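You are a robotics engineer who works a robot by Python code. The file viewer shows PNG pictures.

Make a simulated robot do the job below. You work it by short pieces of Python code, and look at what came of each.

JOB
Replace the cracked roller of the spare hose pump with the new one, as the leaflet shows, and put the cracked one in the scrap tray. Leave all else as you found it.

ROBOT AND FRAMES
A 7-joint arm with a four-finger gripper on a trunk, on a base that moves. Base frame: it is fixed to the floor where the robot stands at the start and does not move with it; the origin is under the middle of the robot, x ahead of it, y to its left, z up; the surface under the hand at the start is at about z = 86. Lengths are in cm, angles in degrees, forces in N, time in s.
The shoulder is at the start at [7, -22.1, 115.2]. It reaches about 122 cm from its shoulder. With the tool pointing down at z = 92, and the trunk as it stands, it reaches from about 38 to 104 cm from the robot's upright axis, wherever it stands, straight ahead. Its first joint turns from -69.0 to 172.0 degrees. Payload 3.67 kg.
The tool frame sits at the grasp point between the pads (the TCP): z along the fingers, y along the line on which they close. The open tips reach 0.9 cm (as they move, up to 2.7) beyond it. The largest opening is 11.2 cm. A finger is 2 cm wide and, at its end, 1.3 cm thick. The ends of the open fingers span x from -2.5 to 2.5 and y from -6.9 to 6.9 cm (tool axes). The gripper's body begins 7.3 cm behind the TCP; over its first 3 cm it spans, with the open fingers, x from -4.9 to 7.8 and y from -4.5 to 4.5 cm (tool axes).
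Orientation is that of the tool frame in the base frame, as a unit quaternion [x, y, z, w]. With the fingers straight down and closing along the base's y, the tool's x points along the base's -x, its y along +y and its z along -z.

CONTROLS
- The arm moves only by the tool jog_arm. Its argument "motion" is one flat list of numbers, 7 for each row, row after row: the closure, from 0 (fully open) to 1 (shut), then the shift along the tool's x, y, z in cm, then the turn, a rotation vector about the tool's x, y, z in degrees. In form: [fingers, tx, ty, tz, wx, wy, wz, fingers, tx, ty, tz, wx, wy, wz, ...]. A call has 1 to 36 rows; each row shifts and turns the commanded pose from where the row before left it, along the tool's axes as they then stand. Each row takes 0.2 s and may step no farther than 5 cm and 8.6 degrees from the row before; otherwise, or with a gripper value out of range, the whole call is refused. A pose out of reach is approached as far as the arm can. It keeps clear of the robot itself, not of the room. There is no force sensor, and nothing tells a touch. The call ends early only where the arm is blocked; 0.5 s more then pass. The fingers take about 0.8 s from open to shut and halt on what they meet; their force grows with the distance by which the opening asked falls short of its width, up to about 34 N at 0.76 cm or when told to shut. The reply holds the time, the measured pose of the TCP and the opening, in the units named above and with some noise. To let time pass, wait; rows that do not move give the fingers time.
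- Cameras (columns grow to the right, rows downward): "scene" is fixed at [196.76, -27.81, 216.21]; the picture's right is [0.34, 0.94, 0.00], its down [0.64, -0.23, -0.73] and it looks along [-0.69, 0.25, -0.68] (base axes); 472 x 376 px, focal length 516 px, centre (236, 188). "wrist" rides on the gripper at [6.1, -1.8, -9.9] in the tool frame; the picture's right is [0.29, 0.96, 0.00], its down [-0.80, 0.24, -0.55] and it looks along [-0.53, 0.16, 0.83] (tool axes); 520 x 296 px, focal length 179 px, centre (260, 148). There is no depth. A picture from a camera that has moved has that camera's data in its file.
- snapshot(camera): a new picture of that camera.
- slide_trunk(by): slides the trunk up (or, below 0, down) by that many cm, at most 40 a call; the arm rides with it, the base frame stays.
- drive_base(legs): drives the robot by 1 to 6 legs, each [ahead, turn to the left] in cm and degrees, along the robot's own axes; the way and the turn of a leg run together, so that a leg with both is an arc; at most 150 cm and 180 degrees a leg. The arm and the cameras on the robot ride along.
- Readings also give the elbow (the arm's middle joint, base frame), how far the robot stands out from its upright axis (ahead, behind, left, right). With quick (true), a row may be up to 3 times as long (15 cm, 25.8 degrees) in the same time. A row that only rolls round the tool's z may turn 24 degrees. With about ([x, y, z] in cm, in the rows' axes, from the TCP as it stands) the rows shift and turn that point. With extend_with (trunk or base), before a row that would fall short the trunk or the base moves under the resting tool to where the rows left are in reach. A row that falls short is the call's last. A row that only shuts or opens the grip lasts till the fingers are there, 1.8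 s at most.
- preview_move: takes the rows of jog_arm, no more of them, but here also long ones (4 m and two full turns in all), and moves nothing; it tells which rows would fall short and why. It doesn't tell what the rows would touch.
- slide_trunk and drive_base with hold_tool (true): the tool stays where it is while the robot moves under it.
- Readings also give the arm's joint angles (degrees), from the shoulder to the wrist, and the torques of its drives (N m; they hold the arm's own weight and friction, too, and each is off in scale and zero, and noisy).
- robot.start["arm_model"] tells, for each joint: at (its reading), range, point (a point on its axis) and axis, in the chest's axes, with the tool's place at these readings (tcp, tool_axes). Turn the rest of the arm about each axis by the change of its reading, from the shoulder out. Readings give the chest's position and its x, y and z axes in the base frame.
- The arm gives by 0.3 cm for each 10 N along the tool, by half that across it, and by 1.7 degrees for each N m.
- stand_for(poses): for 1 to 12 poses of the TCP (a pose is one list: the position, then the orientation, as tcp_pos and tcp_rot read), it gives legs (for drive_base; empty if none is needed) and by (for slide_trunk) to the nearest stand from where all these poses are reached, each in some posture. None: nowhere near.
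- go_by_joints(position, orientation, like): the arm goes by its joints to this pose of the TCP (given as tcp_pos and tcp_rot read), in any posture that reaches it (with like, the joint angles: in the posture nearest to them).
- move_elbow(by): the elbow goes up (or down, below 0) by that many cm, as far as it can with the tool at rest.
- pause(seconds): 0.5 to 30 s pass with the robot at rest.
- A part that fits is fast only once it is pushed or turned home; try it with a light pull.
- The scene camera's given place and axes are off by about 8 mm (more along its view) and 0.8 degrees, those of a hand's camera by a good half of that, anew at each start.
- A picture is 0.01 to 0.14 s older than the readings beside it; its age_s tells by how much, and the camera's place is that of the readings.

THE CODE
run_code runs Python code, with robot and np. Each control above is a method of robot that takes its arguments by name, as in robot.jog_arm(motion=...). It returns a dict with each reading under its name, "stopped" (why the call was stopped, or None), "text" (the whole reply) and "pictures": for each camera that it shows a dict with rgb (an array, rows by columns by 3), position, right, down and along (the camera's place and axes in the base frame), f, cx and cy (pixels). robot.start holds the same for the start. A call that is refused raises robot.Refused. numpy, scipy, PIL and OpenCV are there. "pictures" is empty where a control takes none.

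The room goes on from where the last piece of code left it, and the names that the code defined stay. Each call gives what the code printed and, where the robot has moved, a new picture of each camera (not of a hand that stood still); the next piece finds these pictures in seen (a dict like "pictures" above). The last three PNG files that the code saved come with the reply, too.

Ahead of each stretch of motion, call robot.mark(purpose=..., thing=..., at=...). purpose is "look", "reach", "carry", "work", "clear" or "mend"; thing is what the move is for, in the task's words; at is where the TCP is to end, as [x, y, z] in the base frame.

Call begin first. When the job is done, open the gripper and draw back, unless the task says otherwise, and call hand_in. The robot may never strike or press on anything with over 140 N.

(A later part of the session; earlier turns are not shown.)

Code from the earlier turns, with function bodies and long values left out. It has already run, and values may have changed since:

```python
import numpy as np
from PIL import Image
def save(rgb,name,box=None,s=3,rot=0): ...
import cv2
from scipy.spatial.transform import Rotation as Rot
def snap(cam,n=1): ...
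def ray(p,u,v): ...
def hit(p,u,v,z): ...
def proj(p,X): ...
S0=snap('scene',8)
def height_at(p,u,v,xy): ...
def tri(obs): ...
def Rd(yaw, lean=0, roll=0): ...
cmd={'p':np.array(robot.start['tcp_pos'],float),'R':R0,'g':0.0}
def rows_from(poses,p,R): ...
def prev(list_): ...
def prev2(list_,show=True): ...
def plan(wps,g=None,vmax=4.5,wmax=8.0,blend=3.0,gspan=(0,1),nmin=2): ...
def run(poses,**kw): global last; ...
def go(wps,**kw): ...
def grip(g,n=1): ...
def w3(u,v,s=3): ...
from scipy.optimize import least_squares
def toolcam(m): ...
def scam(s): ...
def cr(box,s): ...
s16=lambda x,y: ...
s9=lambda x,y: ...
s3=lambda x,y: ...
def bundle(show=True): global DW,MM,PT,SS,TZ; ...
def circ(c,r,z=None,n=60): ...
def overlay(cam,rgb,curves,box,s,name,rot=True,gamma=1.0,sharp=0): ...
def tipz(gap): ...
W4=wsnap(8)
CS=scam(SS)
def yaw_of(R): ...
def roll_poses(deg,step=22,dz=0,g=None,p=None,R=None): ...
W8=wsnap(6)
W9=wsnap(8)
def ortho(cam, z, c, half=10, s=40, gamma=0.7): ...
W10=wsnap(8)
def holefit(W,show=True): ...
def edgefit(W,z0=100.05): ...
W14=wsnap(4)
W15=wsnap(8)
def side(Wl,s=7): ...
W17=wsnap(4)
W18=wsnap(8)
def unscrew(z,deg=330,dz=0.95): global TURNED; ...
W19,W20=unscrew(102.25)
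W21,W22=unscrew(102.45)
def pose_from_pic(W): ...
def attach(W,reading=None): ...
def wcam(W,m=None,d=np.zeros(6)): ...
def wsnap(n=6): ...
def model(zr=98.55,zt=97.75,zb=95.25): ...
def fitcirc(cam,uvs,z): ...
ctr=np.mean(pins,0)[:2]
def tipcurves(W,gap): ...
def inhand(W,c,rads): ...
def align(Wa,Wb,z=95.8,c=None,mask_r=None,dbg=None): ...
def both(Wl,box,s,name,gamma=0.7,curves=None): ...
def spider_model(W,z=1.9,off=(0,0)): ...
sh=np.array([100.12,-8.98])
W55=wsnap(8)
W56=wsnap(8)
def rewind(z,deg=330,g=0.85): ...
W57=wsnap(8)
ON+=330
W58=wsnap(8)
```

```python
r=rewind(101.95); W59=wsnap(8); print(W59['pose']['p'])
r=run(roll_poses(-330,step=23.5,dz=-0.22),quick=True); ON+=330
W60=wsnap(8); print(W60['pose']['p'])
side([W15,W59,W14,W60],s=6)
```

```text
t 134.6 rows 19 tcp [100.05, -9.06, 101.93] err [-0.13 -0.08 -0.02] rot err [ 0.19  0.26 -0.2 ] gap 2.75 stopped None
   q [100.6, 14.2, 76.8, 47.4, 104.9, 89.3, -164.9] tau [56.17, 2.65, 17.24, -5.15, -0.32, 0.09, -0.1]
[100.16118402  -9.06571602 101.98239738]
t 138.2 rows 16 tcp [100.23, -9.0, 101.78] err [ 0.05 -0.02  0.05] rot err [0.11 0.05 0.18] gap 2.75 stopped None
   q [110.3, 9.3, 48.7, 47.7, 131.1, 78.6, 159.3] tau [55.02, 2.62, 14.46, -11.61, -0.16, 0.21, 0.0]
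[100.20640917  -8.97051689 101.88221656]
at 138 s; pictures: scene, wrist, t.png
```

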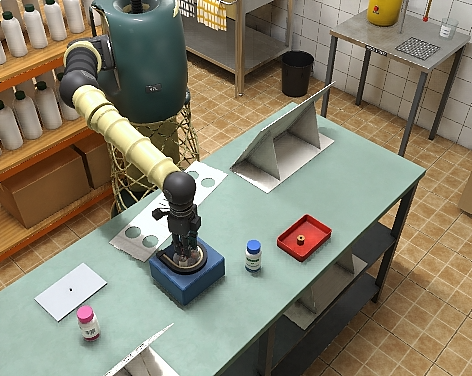

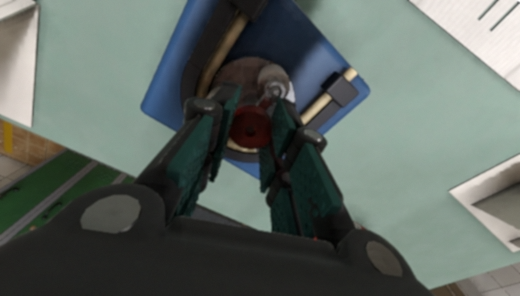

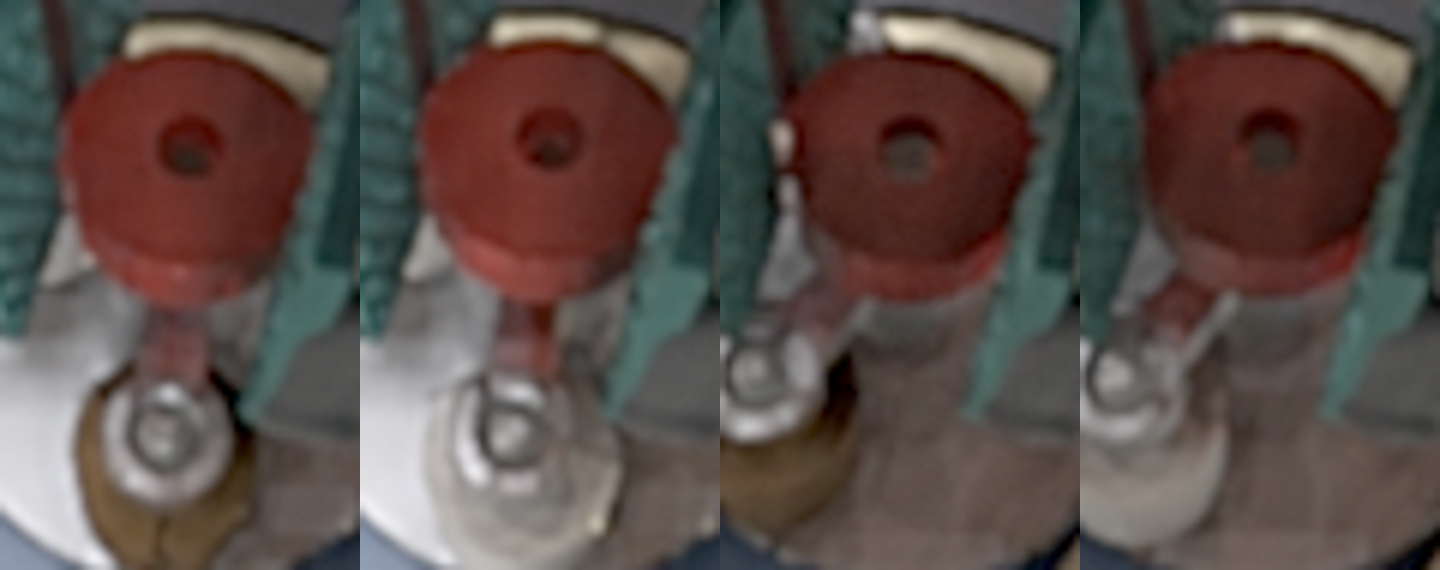

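```python
def pump_pose(W,x0=None,free=False):
    a=cv2.GaussianBlur(W['rgb'].astype(np.float32),(0,0),0.6); R_,G_,B_=a[...,0],a[...,1],a[...,2]
    b=(B_-G_)/(B_+G_+10)
    m=(b>0.04).astype(np.uint8)
    table=((G_>R_+6)&(G_>B_)&(G_>70)&(R_>0.65*G_)).astype(np.uint8)
    blue=((b>0.12)&(B_>40)).astype(np.uint8)
    edge=(m-cv2.erode(m,np.ones((3,3),np.uint8)))>0
    edge&=cv2.dilate(table,np.ones((5,5),np.uint8))>0; edge&=cv2.dilate(blue,np.ones((5,5),np.uint8))>0
    v,u=np.nonzero(edge); cam=wcam(W)
    X=np.array([hit(cam,uu+.5,vv+.5,94.4)[:2] for uu,vv in zip(u,v)])
    X=X[np.linalg.norm(X-ctr,axis=1)<13]
    def res(p):
        th=np.radians(p[2]); d=X-p[:2]; q=np.abs(np.c_[d@[np.cos(th),np.sin(th)],d@[-np.sin(th),np.cos(th)]])-(np.array(p[3:5])-0.8)
        sd=np.linalg.norm(np.maximum(q,0),axis=1)+np.minimum(q.max(1),0)-0.8
        return np.r_[sd,(p[3:5]-HS)*(0.1 if free else 30),(p[:2]-PC0)*0.7]
    o=least_squares(res,np.r_[PC0,26 if x0 is None else x0,HS],loss='soft_l1',f_scale=0.08)
    return o.x.round(2),len(X),np.median(np.abs(o.fun)).round(3)
HS=np.array([8.2,8.6]); PC0=np.array([100.2,-9.1])
for n in (1,2,3,7,8,9,10,13,26,54,56,58,59,60): print(n,pump_pose(globals()['W%d'%n],free=True))
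```

```text
1 (array([100.11,  -8.97,  27.37,   7.87,   8.28]), 301, np.float64(0.05))
2 (array([100.12,  -8.96,  27.04,   7.79,   8.22]), 314, np.float64(0.038))
3 (array([100.22,  -9.03,  27.15,   7.83,   8.34]), 391, np.float64(0.026))
7 (array([100.15,  -9.01,  25.75,   7.79,   8.29]), 411, np.float64(0.026))
8 (array([100.16,  -9.  ,  25.94,   7.77,   8.27]), 440, np.float64(0.026))
9 (array([99.92, -8.92, 25.73,  7.8 ,  8.25]), 448, np.float64(0.03))
10 (array([100.03,  -9.03,  26.93,   7.71,   8.31]), 489, np.float64(0.045))
13 (array([100.09,  -9.09,  26.1 ,   7.79,   8.32]), 506, np.float64(0.033))
26 (array([100.09,  -9.11,  25.58,   7.81,   8.31]), 427, np.float64(0.039))
54 (array([99.97, -9.05, 26.24,  7.77,  8.3 ]), 451, np.float64(0.031))
56 (array([100.17,  -9.06,  25.7 ,   7.76,   8.29]), 502, np.float64(0.034))
58 (array([100.14,  -9.07,  25.89,   7.8 ,   8.33]), 508, np.float64(0.034))
59 (array([100.03,  -9.07,  26.63,   7.75,   8.35]), 470, np.float64(0.045))
60 (array([100.18,  -9.01,  25.92,   7.8 ,   8.33]), 509, np.float64(0.032))
at 138 s; pictures: none, as the robot has not moved
```

```python
HS=np.array([7.79,8.3]); PC0=np.array([100.1,-9.05])
def status():
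    W=wsnap(3); pp=pump_pose(W)[0]
    er=np.degrees((W['pose']['R']*cmd['R'].inv()).as_rotvec())[2]
    print('   ON',ON,'pump',pp[:3],'tau7',last['joint torques'][6],'yaw lag',round(er,2),'z',W['pose']['p'][2].round(2),'gap',last['finger_gap'])
    return W,pp[2],last['joint torques'][6],er
r=rewind(101.85); W61,h,t7,er=status()
r=run(roll_poses(-170,step=22,dz=-0.12),quick=True); ON+=170; done=170
Wl,h,t7,er=status()
while done<330 and h>24.3 and abs(t7)<0.4 and er<0.9 and not r['stopped']:
    r=run(roll_poses(-16,step=9)); ON+=16; done+=16
    Wl,h,t7,er=status()
W62=Wl; side([W4,W10,W61,W62],s=6)
```

```text
t 142.8 rows 19 tcp [100.1, -8.99, 101.88] err [-0.08 -0.01  0.03] rot err [0.21 0.15 0.02] gap 2.75 stopped None
   q [100.5, 14.1, 76.9, 47.3, 104.8, 89.3, -165.1] tau [54.51, 0.09, 18.39, -3.12, 0.12, -0.38, -0.17]
   ON 990 pump [100.04  -9.03  26.32] tau7 -0.17 yaw lag 0.05 z 101.94 gap 2.75
t 145.0 rows 9 tcp [99.87, -9.23, 101.91] err [-0.31 -0.25  0.18] rot err [-0.16  0.2  -0.29] gap 2.75 stopped None
   q [105.2, 12.6, 64.5, 47.5, 115.8, 84.8, 3.6] tau [53.7, -0.72, 18.02, -9.26, -0.22, -2.02, 0.12]
   ON 1160 pump [100.04  -9.04  25.62] tau7 0.12 yaw lag -0.25 z 101.88 gap 2.75
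t 145.8 rows 2 tcp [99.87, -9.2, 101.9] err [-0.31 -0.22  0.17] rot err [-0.15  0.33 -0.09] gap 2.75 stopped None
   q [105.6, 12.3, 63.3, 47.4, 117.0, 84.5, 19.1] tau [54.62, 0.3, 15.6, -9.26, -0.58, -1.88, -0.16]
   ON 1176 pump [100.01  -9.08  25.89] tau7 -0.16 yaw lag -0.13 z 101.95 gap 2.75
t 146.6 rows 2 tcp [100.03, -9.04, 101.78] err [-0.15 -0.06  0.05] rot err [-0.1   0.23 -0.16] gap 2.75 stopped None
   q [106.1, 12.2, 62.0, 47.4, 118.3, 83.9, 34.9] tau [52.68, 2.11, 16.45, -10.39, -0.56, -1.32, 0.12]
   ON 1192 pump [100.17  -9.02  25.85] tau7 0.12 yaw lag -0.11 z 101.86 gap 2.75
t 147.3 rows 2 tcp [100.04, -9.02, 101.77] err [-0.14 -0.04  0.04] rot err [-0.03  0.47  0.13] gap 2.75 stopped None
   q [106.6, 11.9, 60.7, 47.5, 119.6, 83.4, 50.4] tau [55.42, -0.22, 17.25, -10.24, -0.57, -1.06, -0.18]
   ON 1208 pump [100.11  -8.99  25.94] tau7 -0.18 yaw lag 0.17 z 101.84 gap 2.75
t 148.0 rows 2 tcp [100.05, -9.0, 101.76] err [-0.13 -0.02  0.03] rot err [-0.04  0.25 -0.09] gap 2.75 stopped None
   q [107.0, 11.6, 59.3, 47.4, 120.9, 82.9, 66.2] tau [54.88, 1.25, 14.01, -9.42, -0.91, -2.11, -0.01]
   ON 1224 pump [100.08  -8.93  25.94] tau7 -0.01 yaw lag -0.05 z 101.84 gap 2.75
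t 148.7 rows 2 tcp [100.05, -9.0, 101.91] err [-0.13 -0.02  0.18] rot err [ 0.26  0.26 -0.08] gap 2.75 stopped None
   q [107.4, 11.3, 57.9, 47.3, 122.3, 82.3, 81.8] tau [53.44, 1.36, 15.37, -10.71, -1.14, -1.96, -0.04]
   ON 1240 pump [100.19  -8.94  25.92] tau7 -0.04 yaw lag -0.03 z 101.92 gap 2.75
t 149.4 rows 2 tcp [100.08, -8.99, 101.9] err [-0.1  -0.01  0.17] rot err [ 0.13  0.19 -0.06] gap 2.75 stopped None
   q [107.9, 11.0, 56.4, 47.3, 123.8, 81.7, 97.5] tau [54.5, 2.52, 15.46, -12.31, -0.96, -1.85, -0.24]
   ON 1256 pump [100.17  -9.03  25.67] tau7 -0.24 yaw lag -0.03 z 101.88 gap 2.75
t 150.1 rows 2 tcp [100.1, -8.99, 101.9] err [-0.08 -0.01  0.17] rot err [ 0.24  0.09 -0.06] gap 2.75 stopped None
   q [108.9, 10.3, 53.4, 47.3, 126.7, 80.6, 112.7] tau [52.81, 2.12, 15.68, -10.32, -0.51, -1.24, -0.07]
   ON 1272 pump [100.15  -9.    25.83] tau7 -0.07 yaw lag -0.07 z 101.86 gap 2.75
t 150.8 rows 2 tcp [100.23, -9.22, 101.73] err [ 0.05 -0.24  0.  ] rot err [0.34 0.13 0.04] gap 2.75 stopped None
   q [109.5, 10.0, 51.7, 47.4, 128.3, 79.9, 128.3] tau [53.75, 2.0, 14.43, -12.47, -0.43, -0.59, -0.11]
   ON 1288 pump [100.16  -9.14  25.86] tau7 -0.11 yaw lag 0.05 z 101.83 gap 2.75
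t 151.5 rows 2 tcp [100.25, -9.23, 101.72] err [ 0.07 -0.25 -0.01] rot err [0.2  0.12 0.03] gap 2.75 stopped None
   q [110.0, 9.5, 49.9, 47.3, 130.0, 79.5, 143.7] tau [54.75, 3.27, 15.46, -12.86, -0.68, -0.6, -0.02]
   ON 1304 pump [100.21  -9.21  25.76] tau7 -0.02 yaw lag 0.06 z 101.82 gap 2.75
t 152.2 rows 2 tcp [100.27, -9.25, 101.72] err [ 0.09 -0.27 -0.01] rot err [ 0.21  0.09 -0.23] gap 2.75 stopped None
   q [110.5, 9.0, 48.1, 47.2, 131.8, 78.8, 159.3] tau [53.06, 1.42, 13.57, -12.87, -0.67, -1.31, -0.16]
   ON 1320 pump [100.12  -9.18  25.86] tau7 -0.16 yaw lag -0.17 z 101.78 gap 2.75
at 152 s; pictures: scene, wrist, t.png
```

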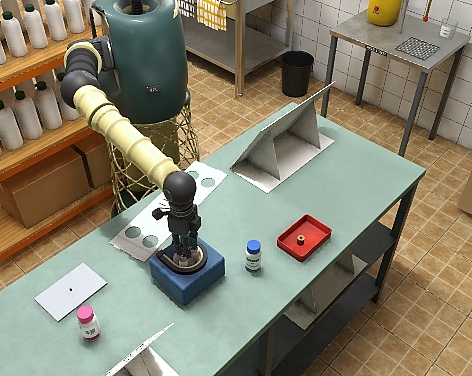

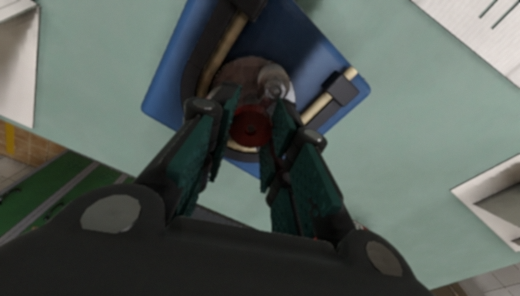

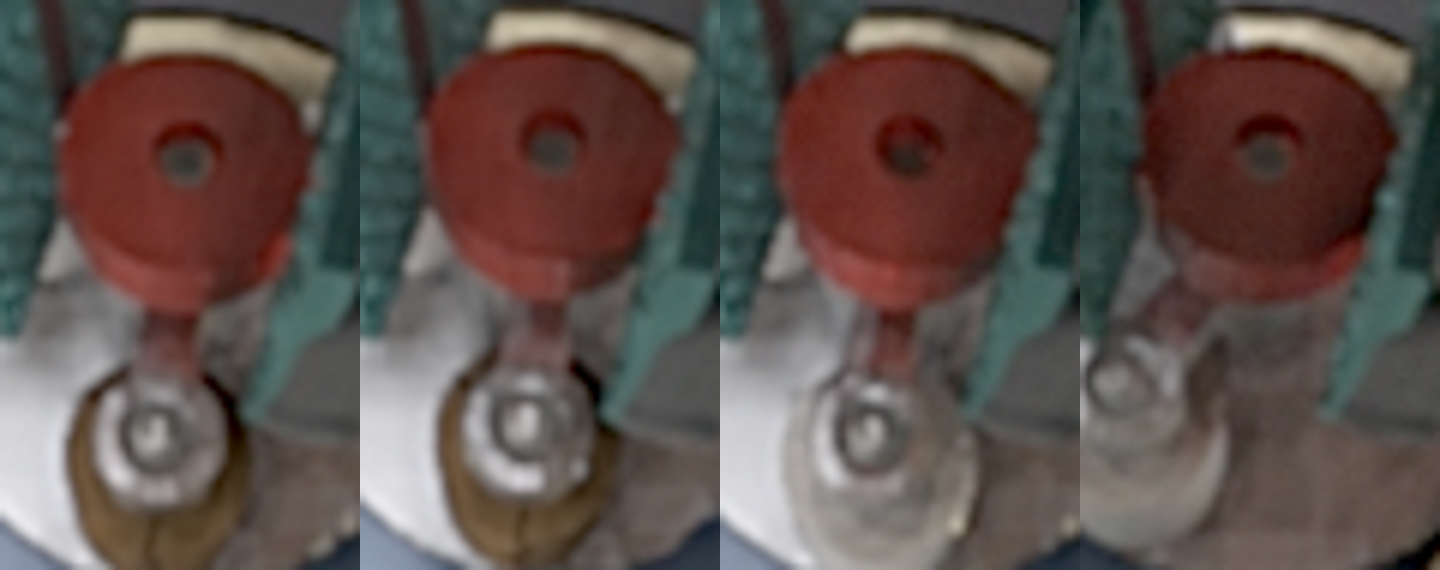

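```python
r=rewind(101.85,deg=215); Wl,h,t7,er=status(); done=0
while done<205 and h>24.3 and abs(t7)<0.4 and er<0.9 and not r['stopped']:
    r=run(roll_poses(-16,step=9,dz=-0.015)); ON+=16; done+=16
    Wl,h,t7,er=status()
W63=wsnap(8); side([W4,W8,W9,W63],s=6)
```

```text
t 155.8 rows 14 tcp [100.21, -9.27, 101.73] err [ 0.03 -0.29 -0.12] rot err [0.17 0.15 0.13] gap 2.75 stopped None
   q [103.1, 13.4, 69.6, 47.5, 111.2, 86.4, -51.1] tau [56.28, 1.97, 16.05, -7.71, -0.99, -0.82, 0.15]
   ON 1320 pump [100.12  -9.16  25.46] tau7 0.15 yaw lag 0.23 z 101.82 gap 2.75
t 156.6 rows 2 tcp [100.09, -9.07, 101.8] err [-0.09 -0.09 -0.03] rot err [ 0.19  0.12 -0.08] gap 2.75 stopped None
   q [103.5, 13.4, 68.5, 47.7, 112.2, 85.9, -34.9] tau [55.49, 2.78, 16.07, -7.59, -0.55, -0.22, -0.22]
   ON 1336 pump [100.05  -9.05  25.37] tau7 -0.22 yaw lag -0.06 z 101.81 gap 2.75
t 157.3 rows 2 tcp [100.1, -9.07, 101.79] err [-0.08 -0.09 -0.03] rot err [ 0.1   0.05 -0.31] gap 2.75 stopped None
   q [103.9, 13.2, 67.4, 47.6, 113.2, 85.4, -19.0] tau [53.27, 1.42, 15.7, -6.57, -0.56, -0.37, -0.12]
   ON 1352 pump [100.08  -9.04  25.65] tau7 -0.12 yaw lag -0.24 z 101.85 gap 2.75
t 158.0 rows 2 tcp [100.1, -9.08, 101.79] err [-0.08 -0.1  -0.01] rot err [ 0.22  0.07 -0.17] gap 2.75 stopped None
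   q [104.4, 13.1, 66.3, 47.8, 114.2, 84.9, -3.1] tau [55.08, 2.69, 14.87, -7.13, -0.34, -0.2, -0.19]
   ON 1368 pump [100.06  -8.96  25.79] tau7 -0.19 yaw lag -0.16 z 101.83 gap 2.75
t 158.7 rows 2 tcp [100.11, -9.09, 101.78] err [-0.07 -0.11 -0.01] rot err [ 0.24 -0.08  0.19] gap 2.75 stopped None
   q [104.8, 12.8, 65.1, 47.6, 115.3, 84.4, 12.2] tau [56.26, 1.64, 16.74, -10.5, -1.15, -1.15, -0.13]
   ON 1384 pump [100.1   -9.02  25.72] tau7 -0.13 yaw lag 0.19 z 101.85 gap 2.75
t 159.4 rows 2 tcp [100.11, -9.1, 101.77] err [-0.07 -0.12 -0.  ] rot err [ 0.23 -0.11  0.06] gap 2.75 stopped None
   q [105.3, 12.7, 63.8, 47.8, 116.4, 83.9, 28.2] tau [54.9, 3.13, 17.25, -7.59, -0.46, -0.5, 0.14]
   ON 1400 pump [100.12  -8.92  25.64] tau7 0.14 yaw lag 0.07 z 101.79 gap 2.75
t 160.1 rows 2 tcp [100.11, -9.11, 101.77] err [-0.07 -0.13  0.01] rot err [ 0.2  -0.26 -0.01] gap 2.75 stopped None
   q [105.7, 12.5, 62.5, 47.8, 117.6, 83.4, 44.0] tau [55.19, 2.14, 17.54, -7.95, -0.3, -0.74, -0.09]
   ON 1416 pump [100.14  -8.95  25.82] tau7 -0.09 yaw lag 0.04 z 101.8 gap 2.75
t 161.1 rows 2 tcp [100.1, -9.12, 101.76] err [-0.08 -0.14  0.02] rot err [ 0.19 -0.17 -0.13] gap 2.75 stopped None
   q [107.0, 11.8, 59.3, 47.8, 120.6, 82.3, 59.5] tau [54.01, -0.47, 15.32, -8.3, -0.12, -0.91, 0.09]
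   ON 1432 pump [100.15  -8.99  25.98] tau7 0.09 yaw lag -0.12 z 101.81 gap 2.75
t 161.8 rows 2 tcp [100.12, -9.14, 101.87] err [-0.06 -0.16  0.14] rot err [ 0.02 -0.26  0.2 ] gap 2.75 stopped None
   q [107.5, 11.6, 57.9, 47.9, 122.0, 81.8, 74.8] tau [54.38, 0.37, 16.27, -9.57, -0.25, -0.72, -0.1]
   ON 1448 pump [100.08  -8.97  25.92] tau7 -0.1 yaw lag 0.27 z 101.9 gap 2.75
t 162.6 rows 2 tcp [100.11, -9.14, 101.87] err [-0.07 -0.16  0.16] rot err [-0.02 -0.26  0.56] gap 2.75 stopped None
   q [108.1, 11.3, 56.3, 47.9, 123.4, 81.2, 90.1] tau [54.6, 0.28, 17.22, -8.57, -0.12, -0.81, 0.46]
   ON 1464 pump [100.16  -9.08  25.63] tau7 0.46 yaw lag 0.63 z 101.84 gap 2.75
at 163 s; pictures: scene, wrist, t.png
```

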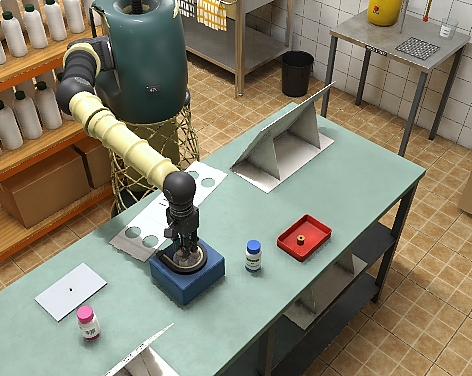

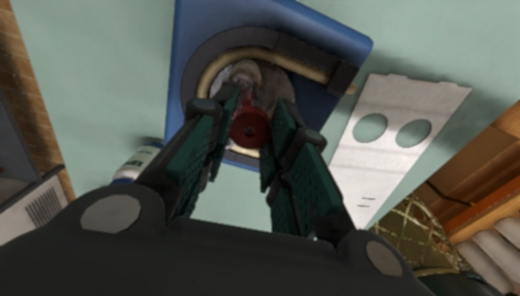

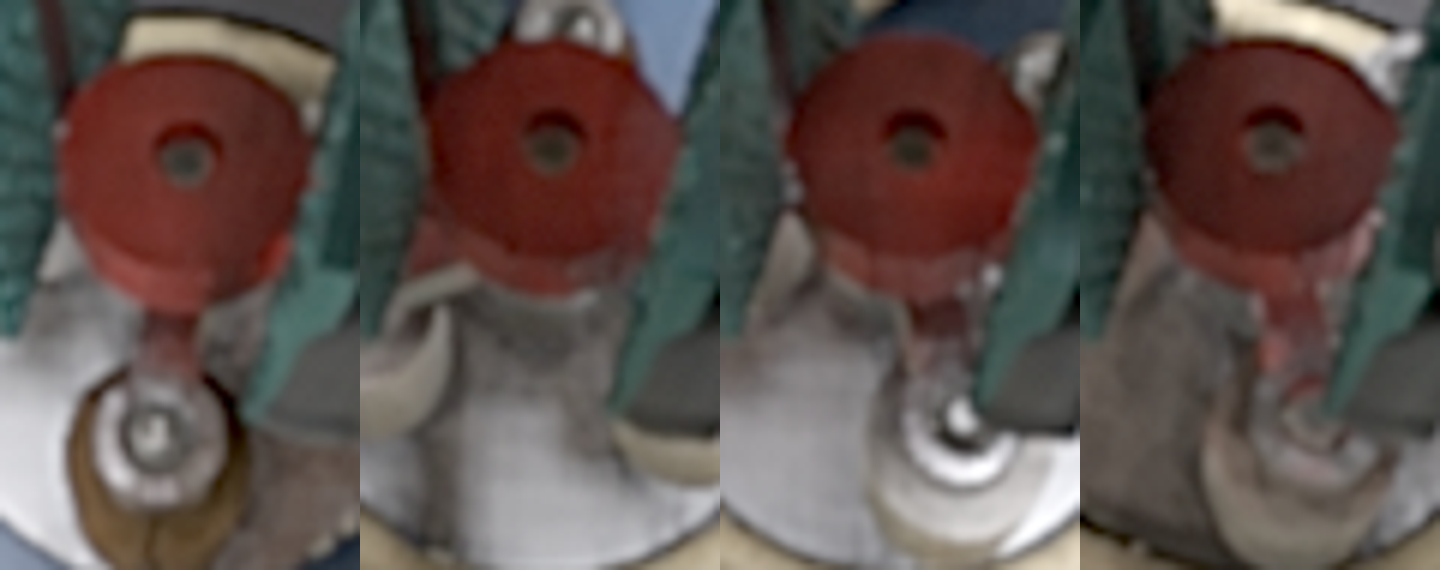

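```python
r=run(roll_poses(-6,step=4)); ON+=6
W64,h,t7,er=status()
side([W63,W64],s=8)
```

```text
t 163.2 rows 2 tcp [100.1, -9.12, 101.85] err [-0.08 -0.14  0.14] rot err [-0.03 -0.25  0.84] gap 2.74 stopped None
   q [108.3, 11.1, 55.8, 48.0, 123.8, 81.0, 95.7] tau [54.59, 1.49, 17.03, -10.13, -0.03, -0.75, 0.31]
   ON 1470 pump [100.18  -9.05  25.56] tau7 0.31 yaw lag 0.94 z 101.86 gap 2.74
at 163 s; pictures: scene, wrist, t.png
```

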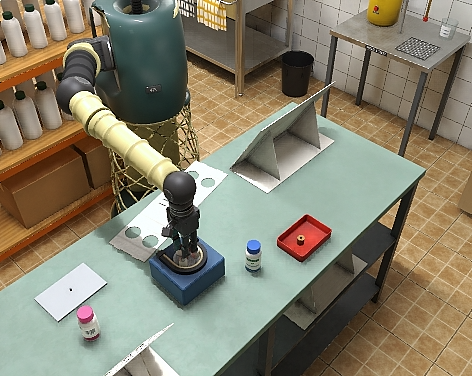

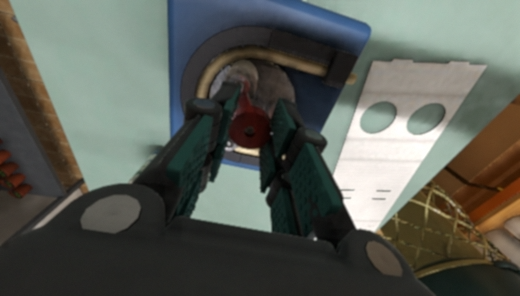

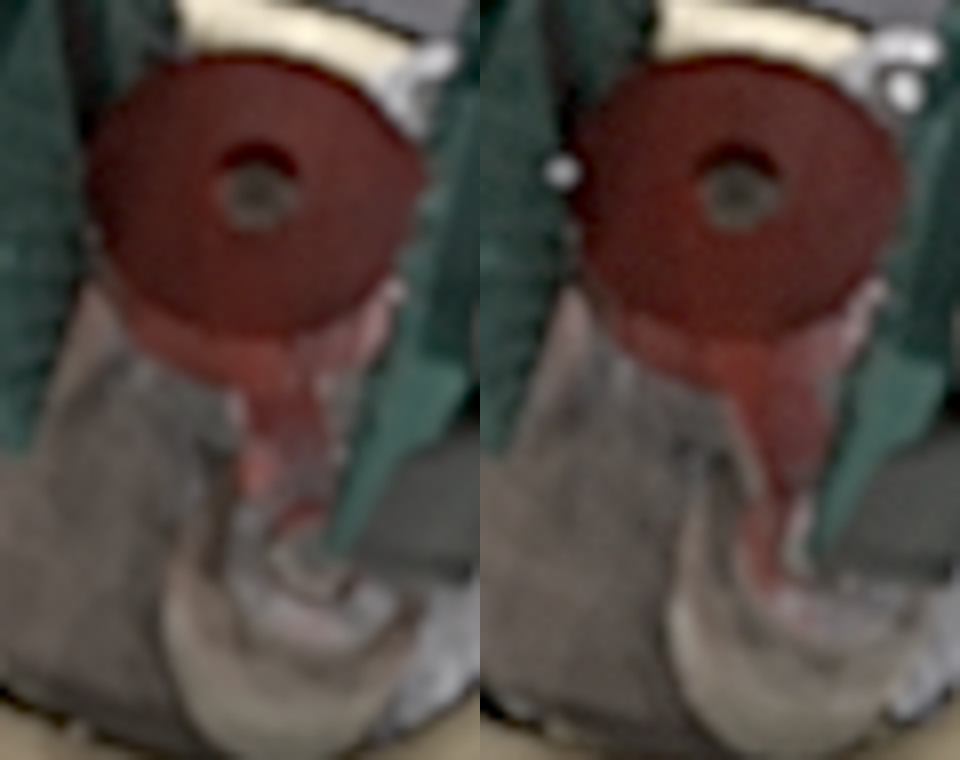

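```python
r=run(roll_poses(-10,step=4)); ON+=10
W65,h,t7,er=status(); W65=wsnap(8)
side([W63,W64,W65],s=8)
```

```text
t 164.3 rows 4 tcp [100.11, -9.11, 101.82] err [-0.07 -0.13  0.11] rot err [-0.25  0.06  1.32] gap 2.79 stopped None
   q [108.5, 10.7, 54.7, 47.6, 124.8, 81.0, 105.0] tau [56.87, 2.64, 14.67, -12.51, -0.59, -1.49, 0.46]
   ON 1480 pump [100.09  -9.05  25.85] tau7 0.46 yaw lag 1.33 z 101.8 gap 2.79
at 164 s; pictures: scene, wrist, t.png
```

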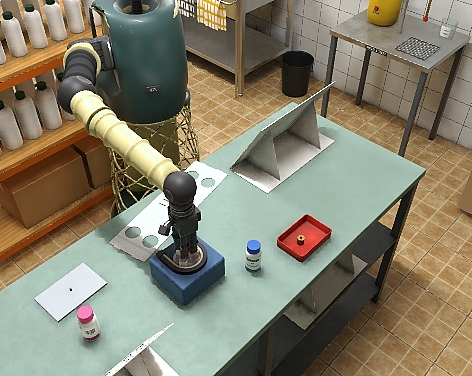

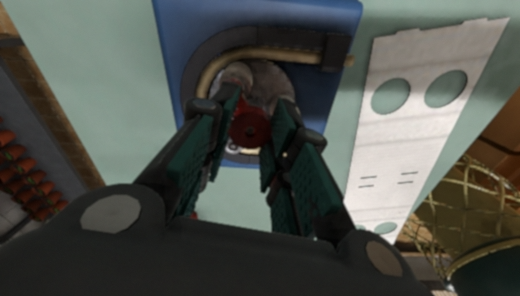

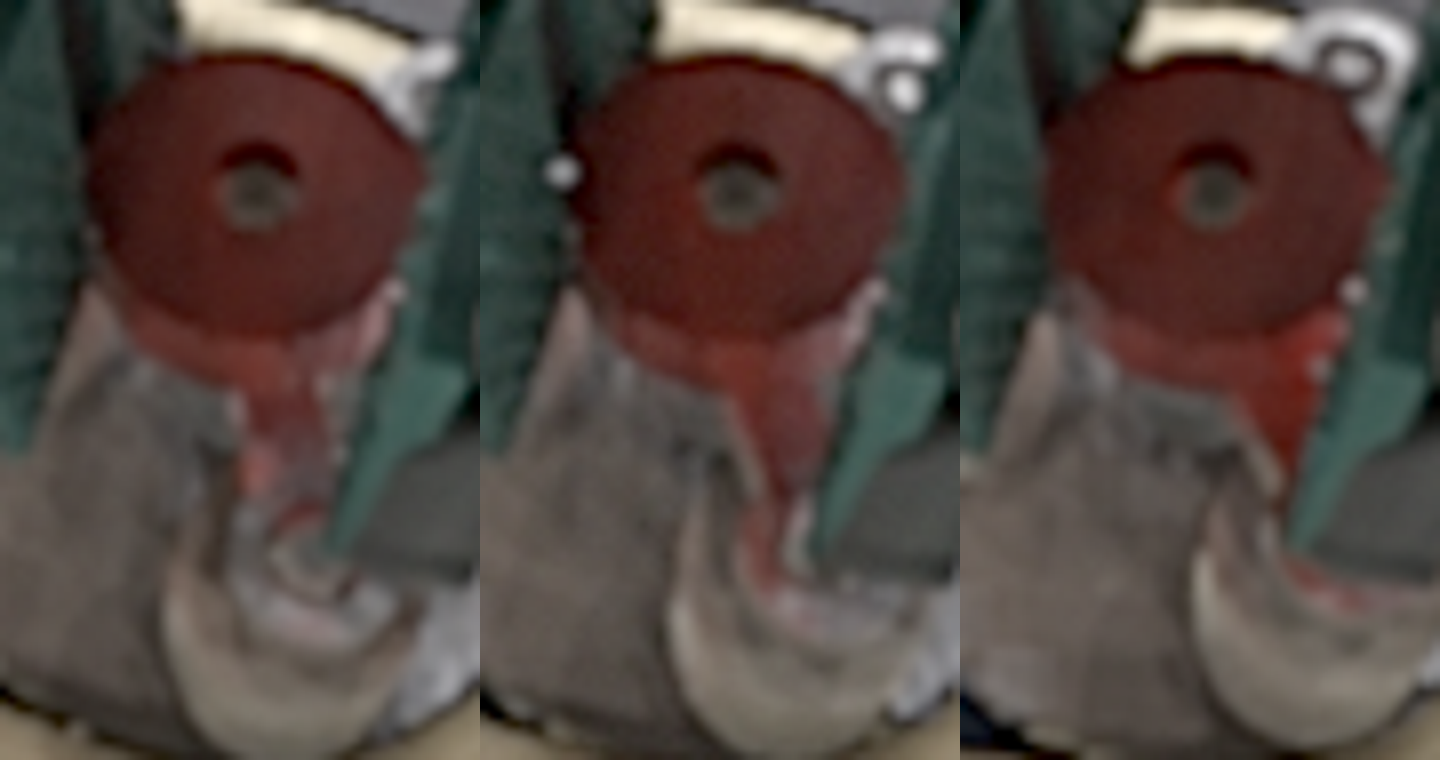

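```python
robot.mark(purpose='work',thing='red nut: light pull to check that it holds',at=[100.15,-9.03,101.9])
Rn=Rot.from_euler('z',1.2,degrees=True)*cmd['R']; pc=np.array([100.15,-9.03,101.8])
r=run([(pc+[0,0,dz],Rn,0.85) for dz in (0.35,0.75,0.75)])
W66=wsnap(6); print(W66['pose']['p']); side([W65,W66],s=7)
```

```text
t 164.9 rows 3 tcp [100.11, -9.11, 101.82] err [-0.04 -0.08 -0.73] rot err [-0.25  0.05 -0.13] gap 2.79 stopped None
   q [108.7, 10.9, 54.7, 48.0, 124.8, 80.9, 105.3] tau [68.01, 3.83, 19.25, -15.65, -1.21, -0.89, 0.24]
[100.11285706  -9.09853111 101.79831438]
at 165 s; pictures: scene, wrist, t.png
```

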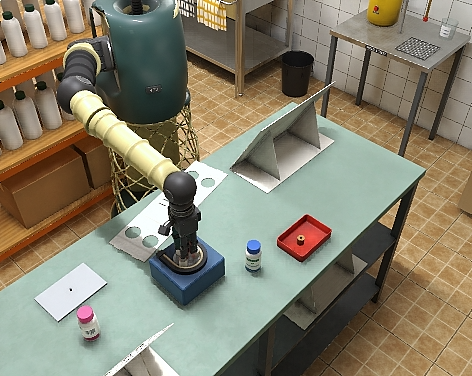

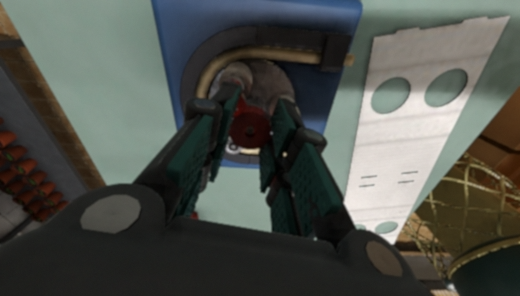

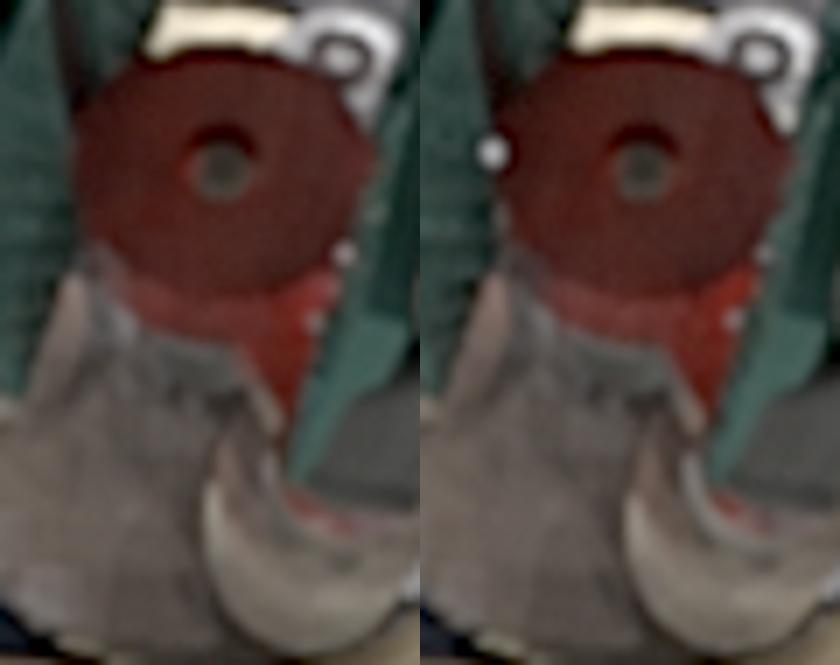

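```python
robot.mark(purpose='clear',thing='hose pump',at=[90,-9,119])
r=run([(pc+[0,0,0.3],Rn,0.85),(pc+[0,0,0.05],Rn,0.85),(pc+[0,0,0.05],Rn,0.55)])
r=go([(pc+[0,0,8],Rn),([90,-9,119],Rn)],g=0.0,gspan=(0.1,0.7),blend=4,vmax=4.0)
S1=snap('scene',8); Wf=wsnap(8)
ims=[]
for S in (S0,S1):
    overlay(CS,S['rgb'],[],(150,222,225,300),10,'t.png',rot=False); ims.append(np.array(Image.open('t.png')))
Image.fromarray(np.hstack(ims)).save('t.png')
d=np.abs(S1['rgb']-S0['rgb']).max(2); 
Image.fromarray(np.hstack([S1['rgb'].astype(np.uint8),np.repeat(np.clip(d*3,0,255).astype(np.uint8)[...,None],3,2)])).resize((1888,752),Image.BICUBIC).save('a.png')
save(Wf['rgb'],'b.png',s=3,rot=180)
print(pump_pose(Wf))
```

```text
t 165.9 rows 3 tcp [100.23, -9.18, 101.93] err [ 0.08 -0.15  0.08] rot err [-0.18  0.14 -0.13] gap 5.0 stopped None
   q [108.5, 10.7, 54.8, 47.4, 124.9, 81.2, 105.0] tau [54.25, 2.11, 16.21, -9.27, -0.73, -0.19, 0.06]
t 168.0 rows 8 tcp [90.06, -8.82, 118.97] err [ 0.06  0.18 -0.03] rot err [-0.09  0.07 -0.13] gap 11.2 stopped None
   q [124.1, 18.1, 57.3, 65.8, 127.5, 86.8, 114.0] tau [47.45, 0.53, 17.45, -11.43, -0.3, -0.11, -0.04]
(array([100.15,  -9.01,  25.8 ,   7.79,   8.3 ]), 197, np.float64(0.049))
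at 168 s; pictures: scene, wrist, t.png, a.png, b.png
```

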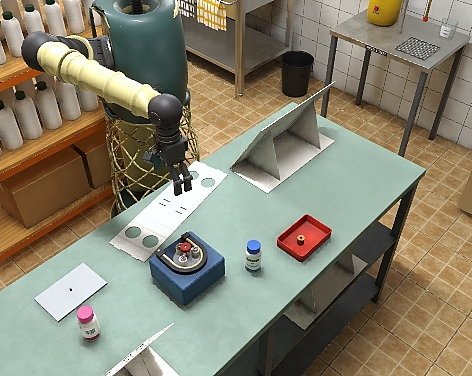

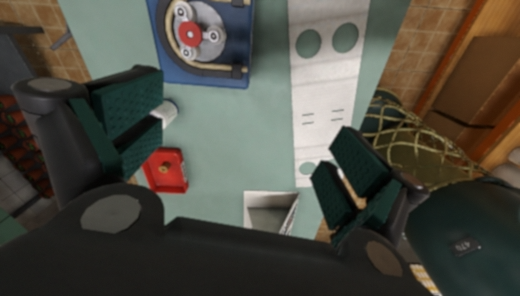

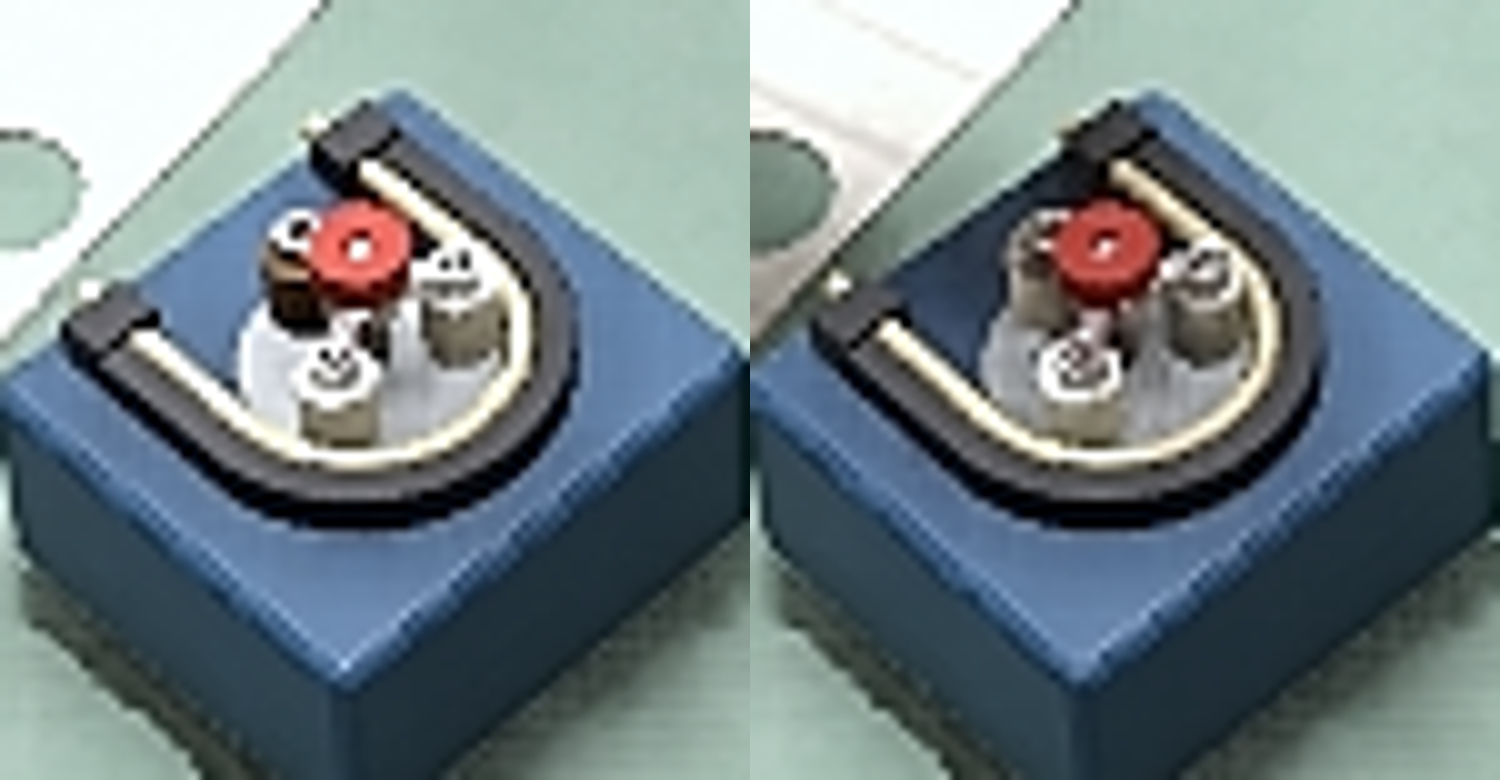

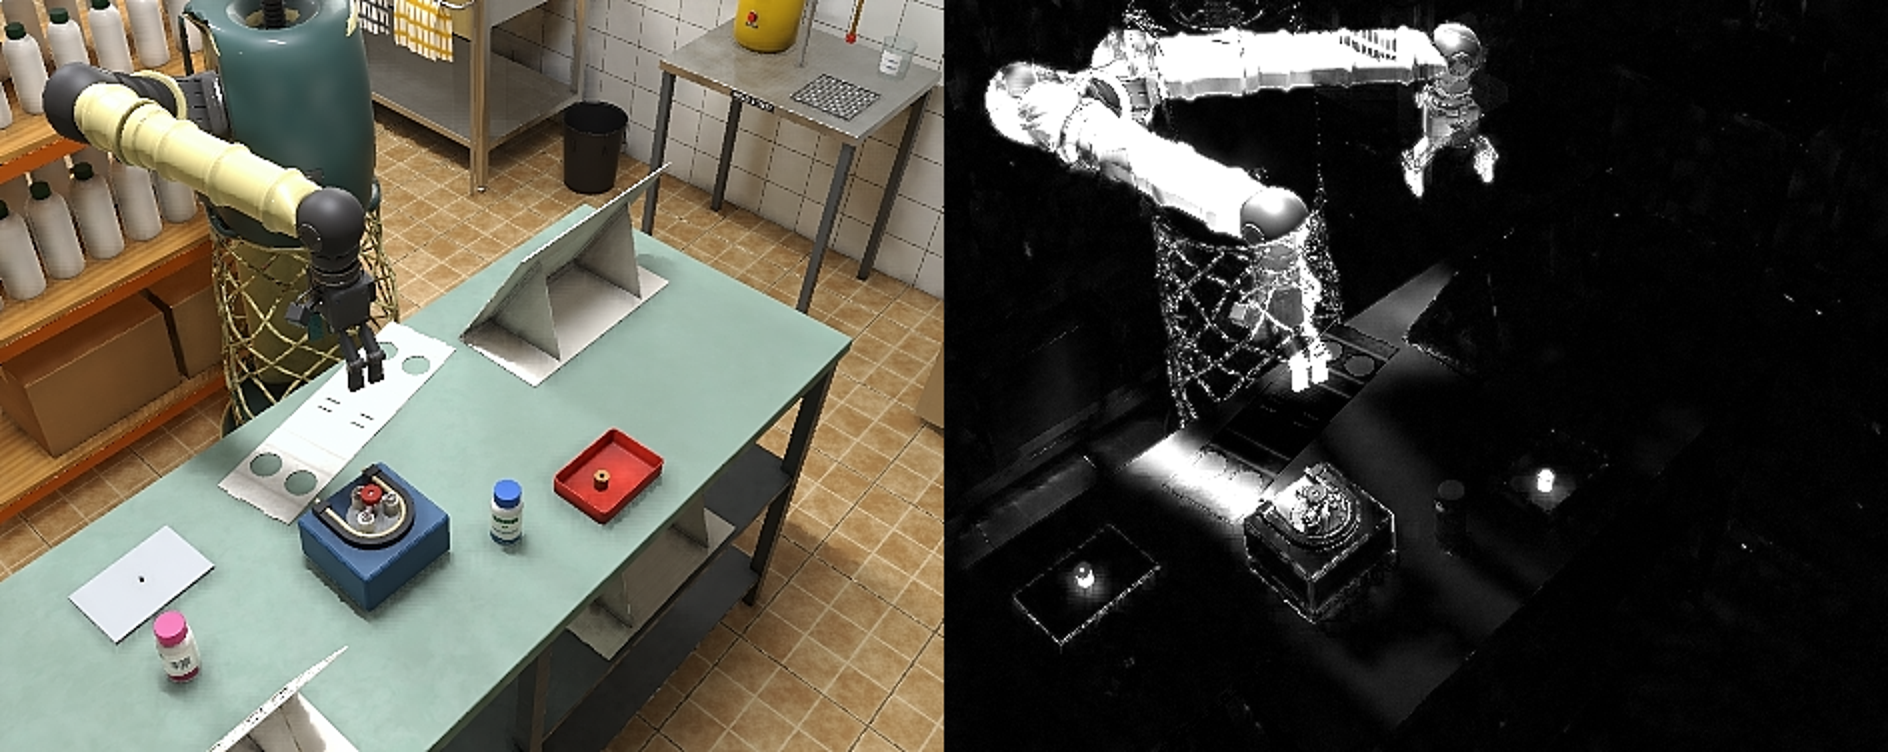

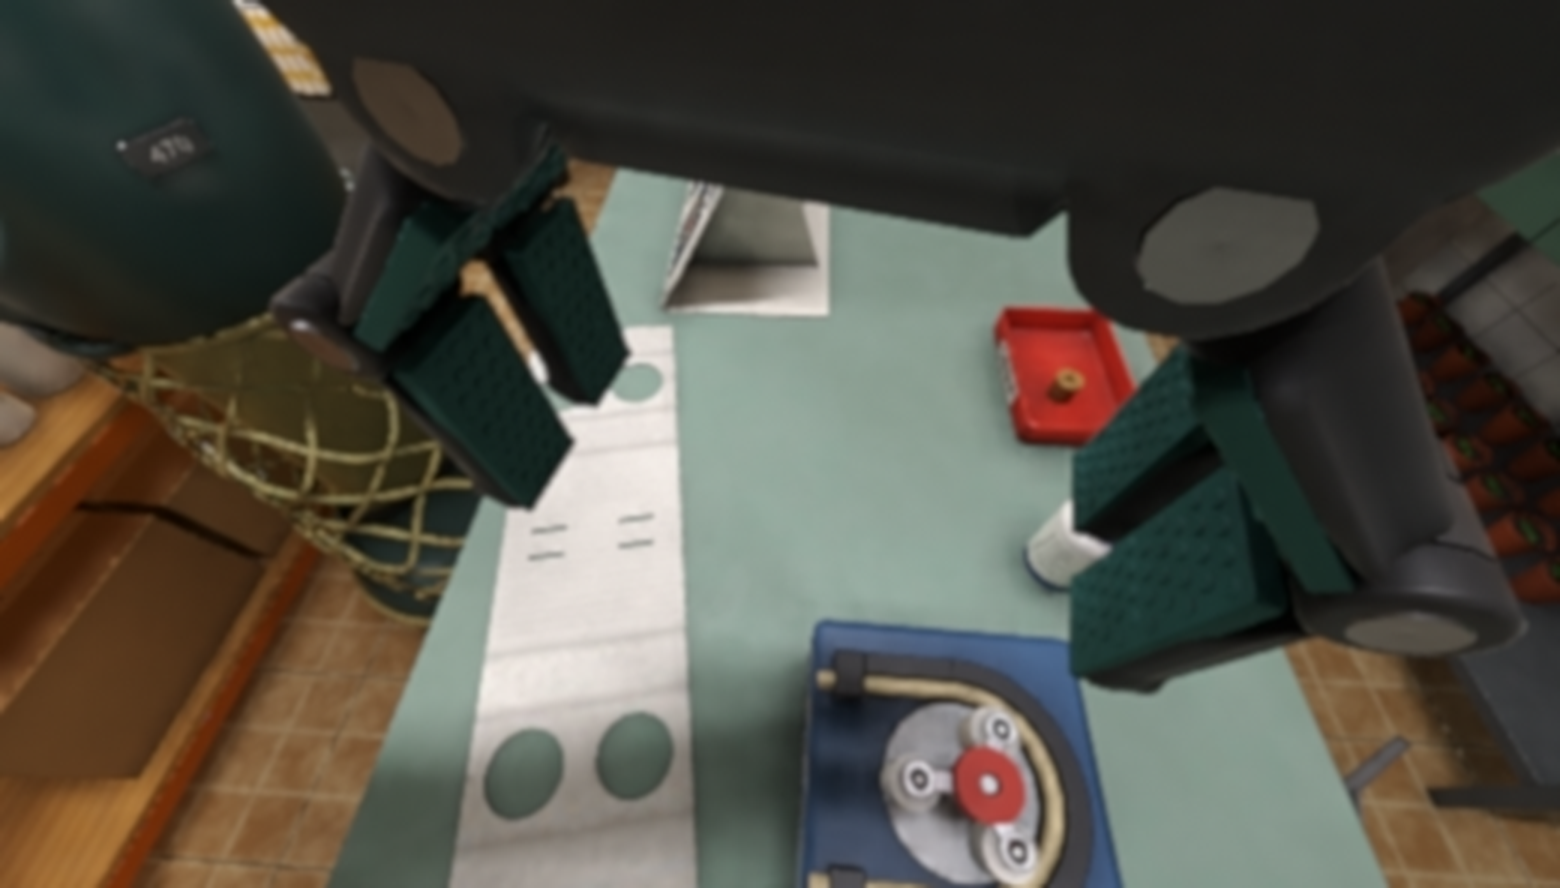

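Request:
hand_in()

```text
Handed in.
```

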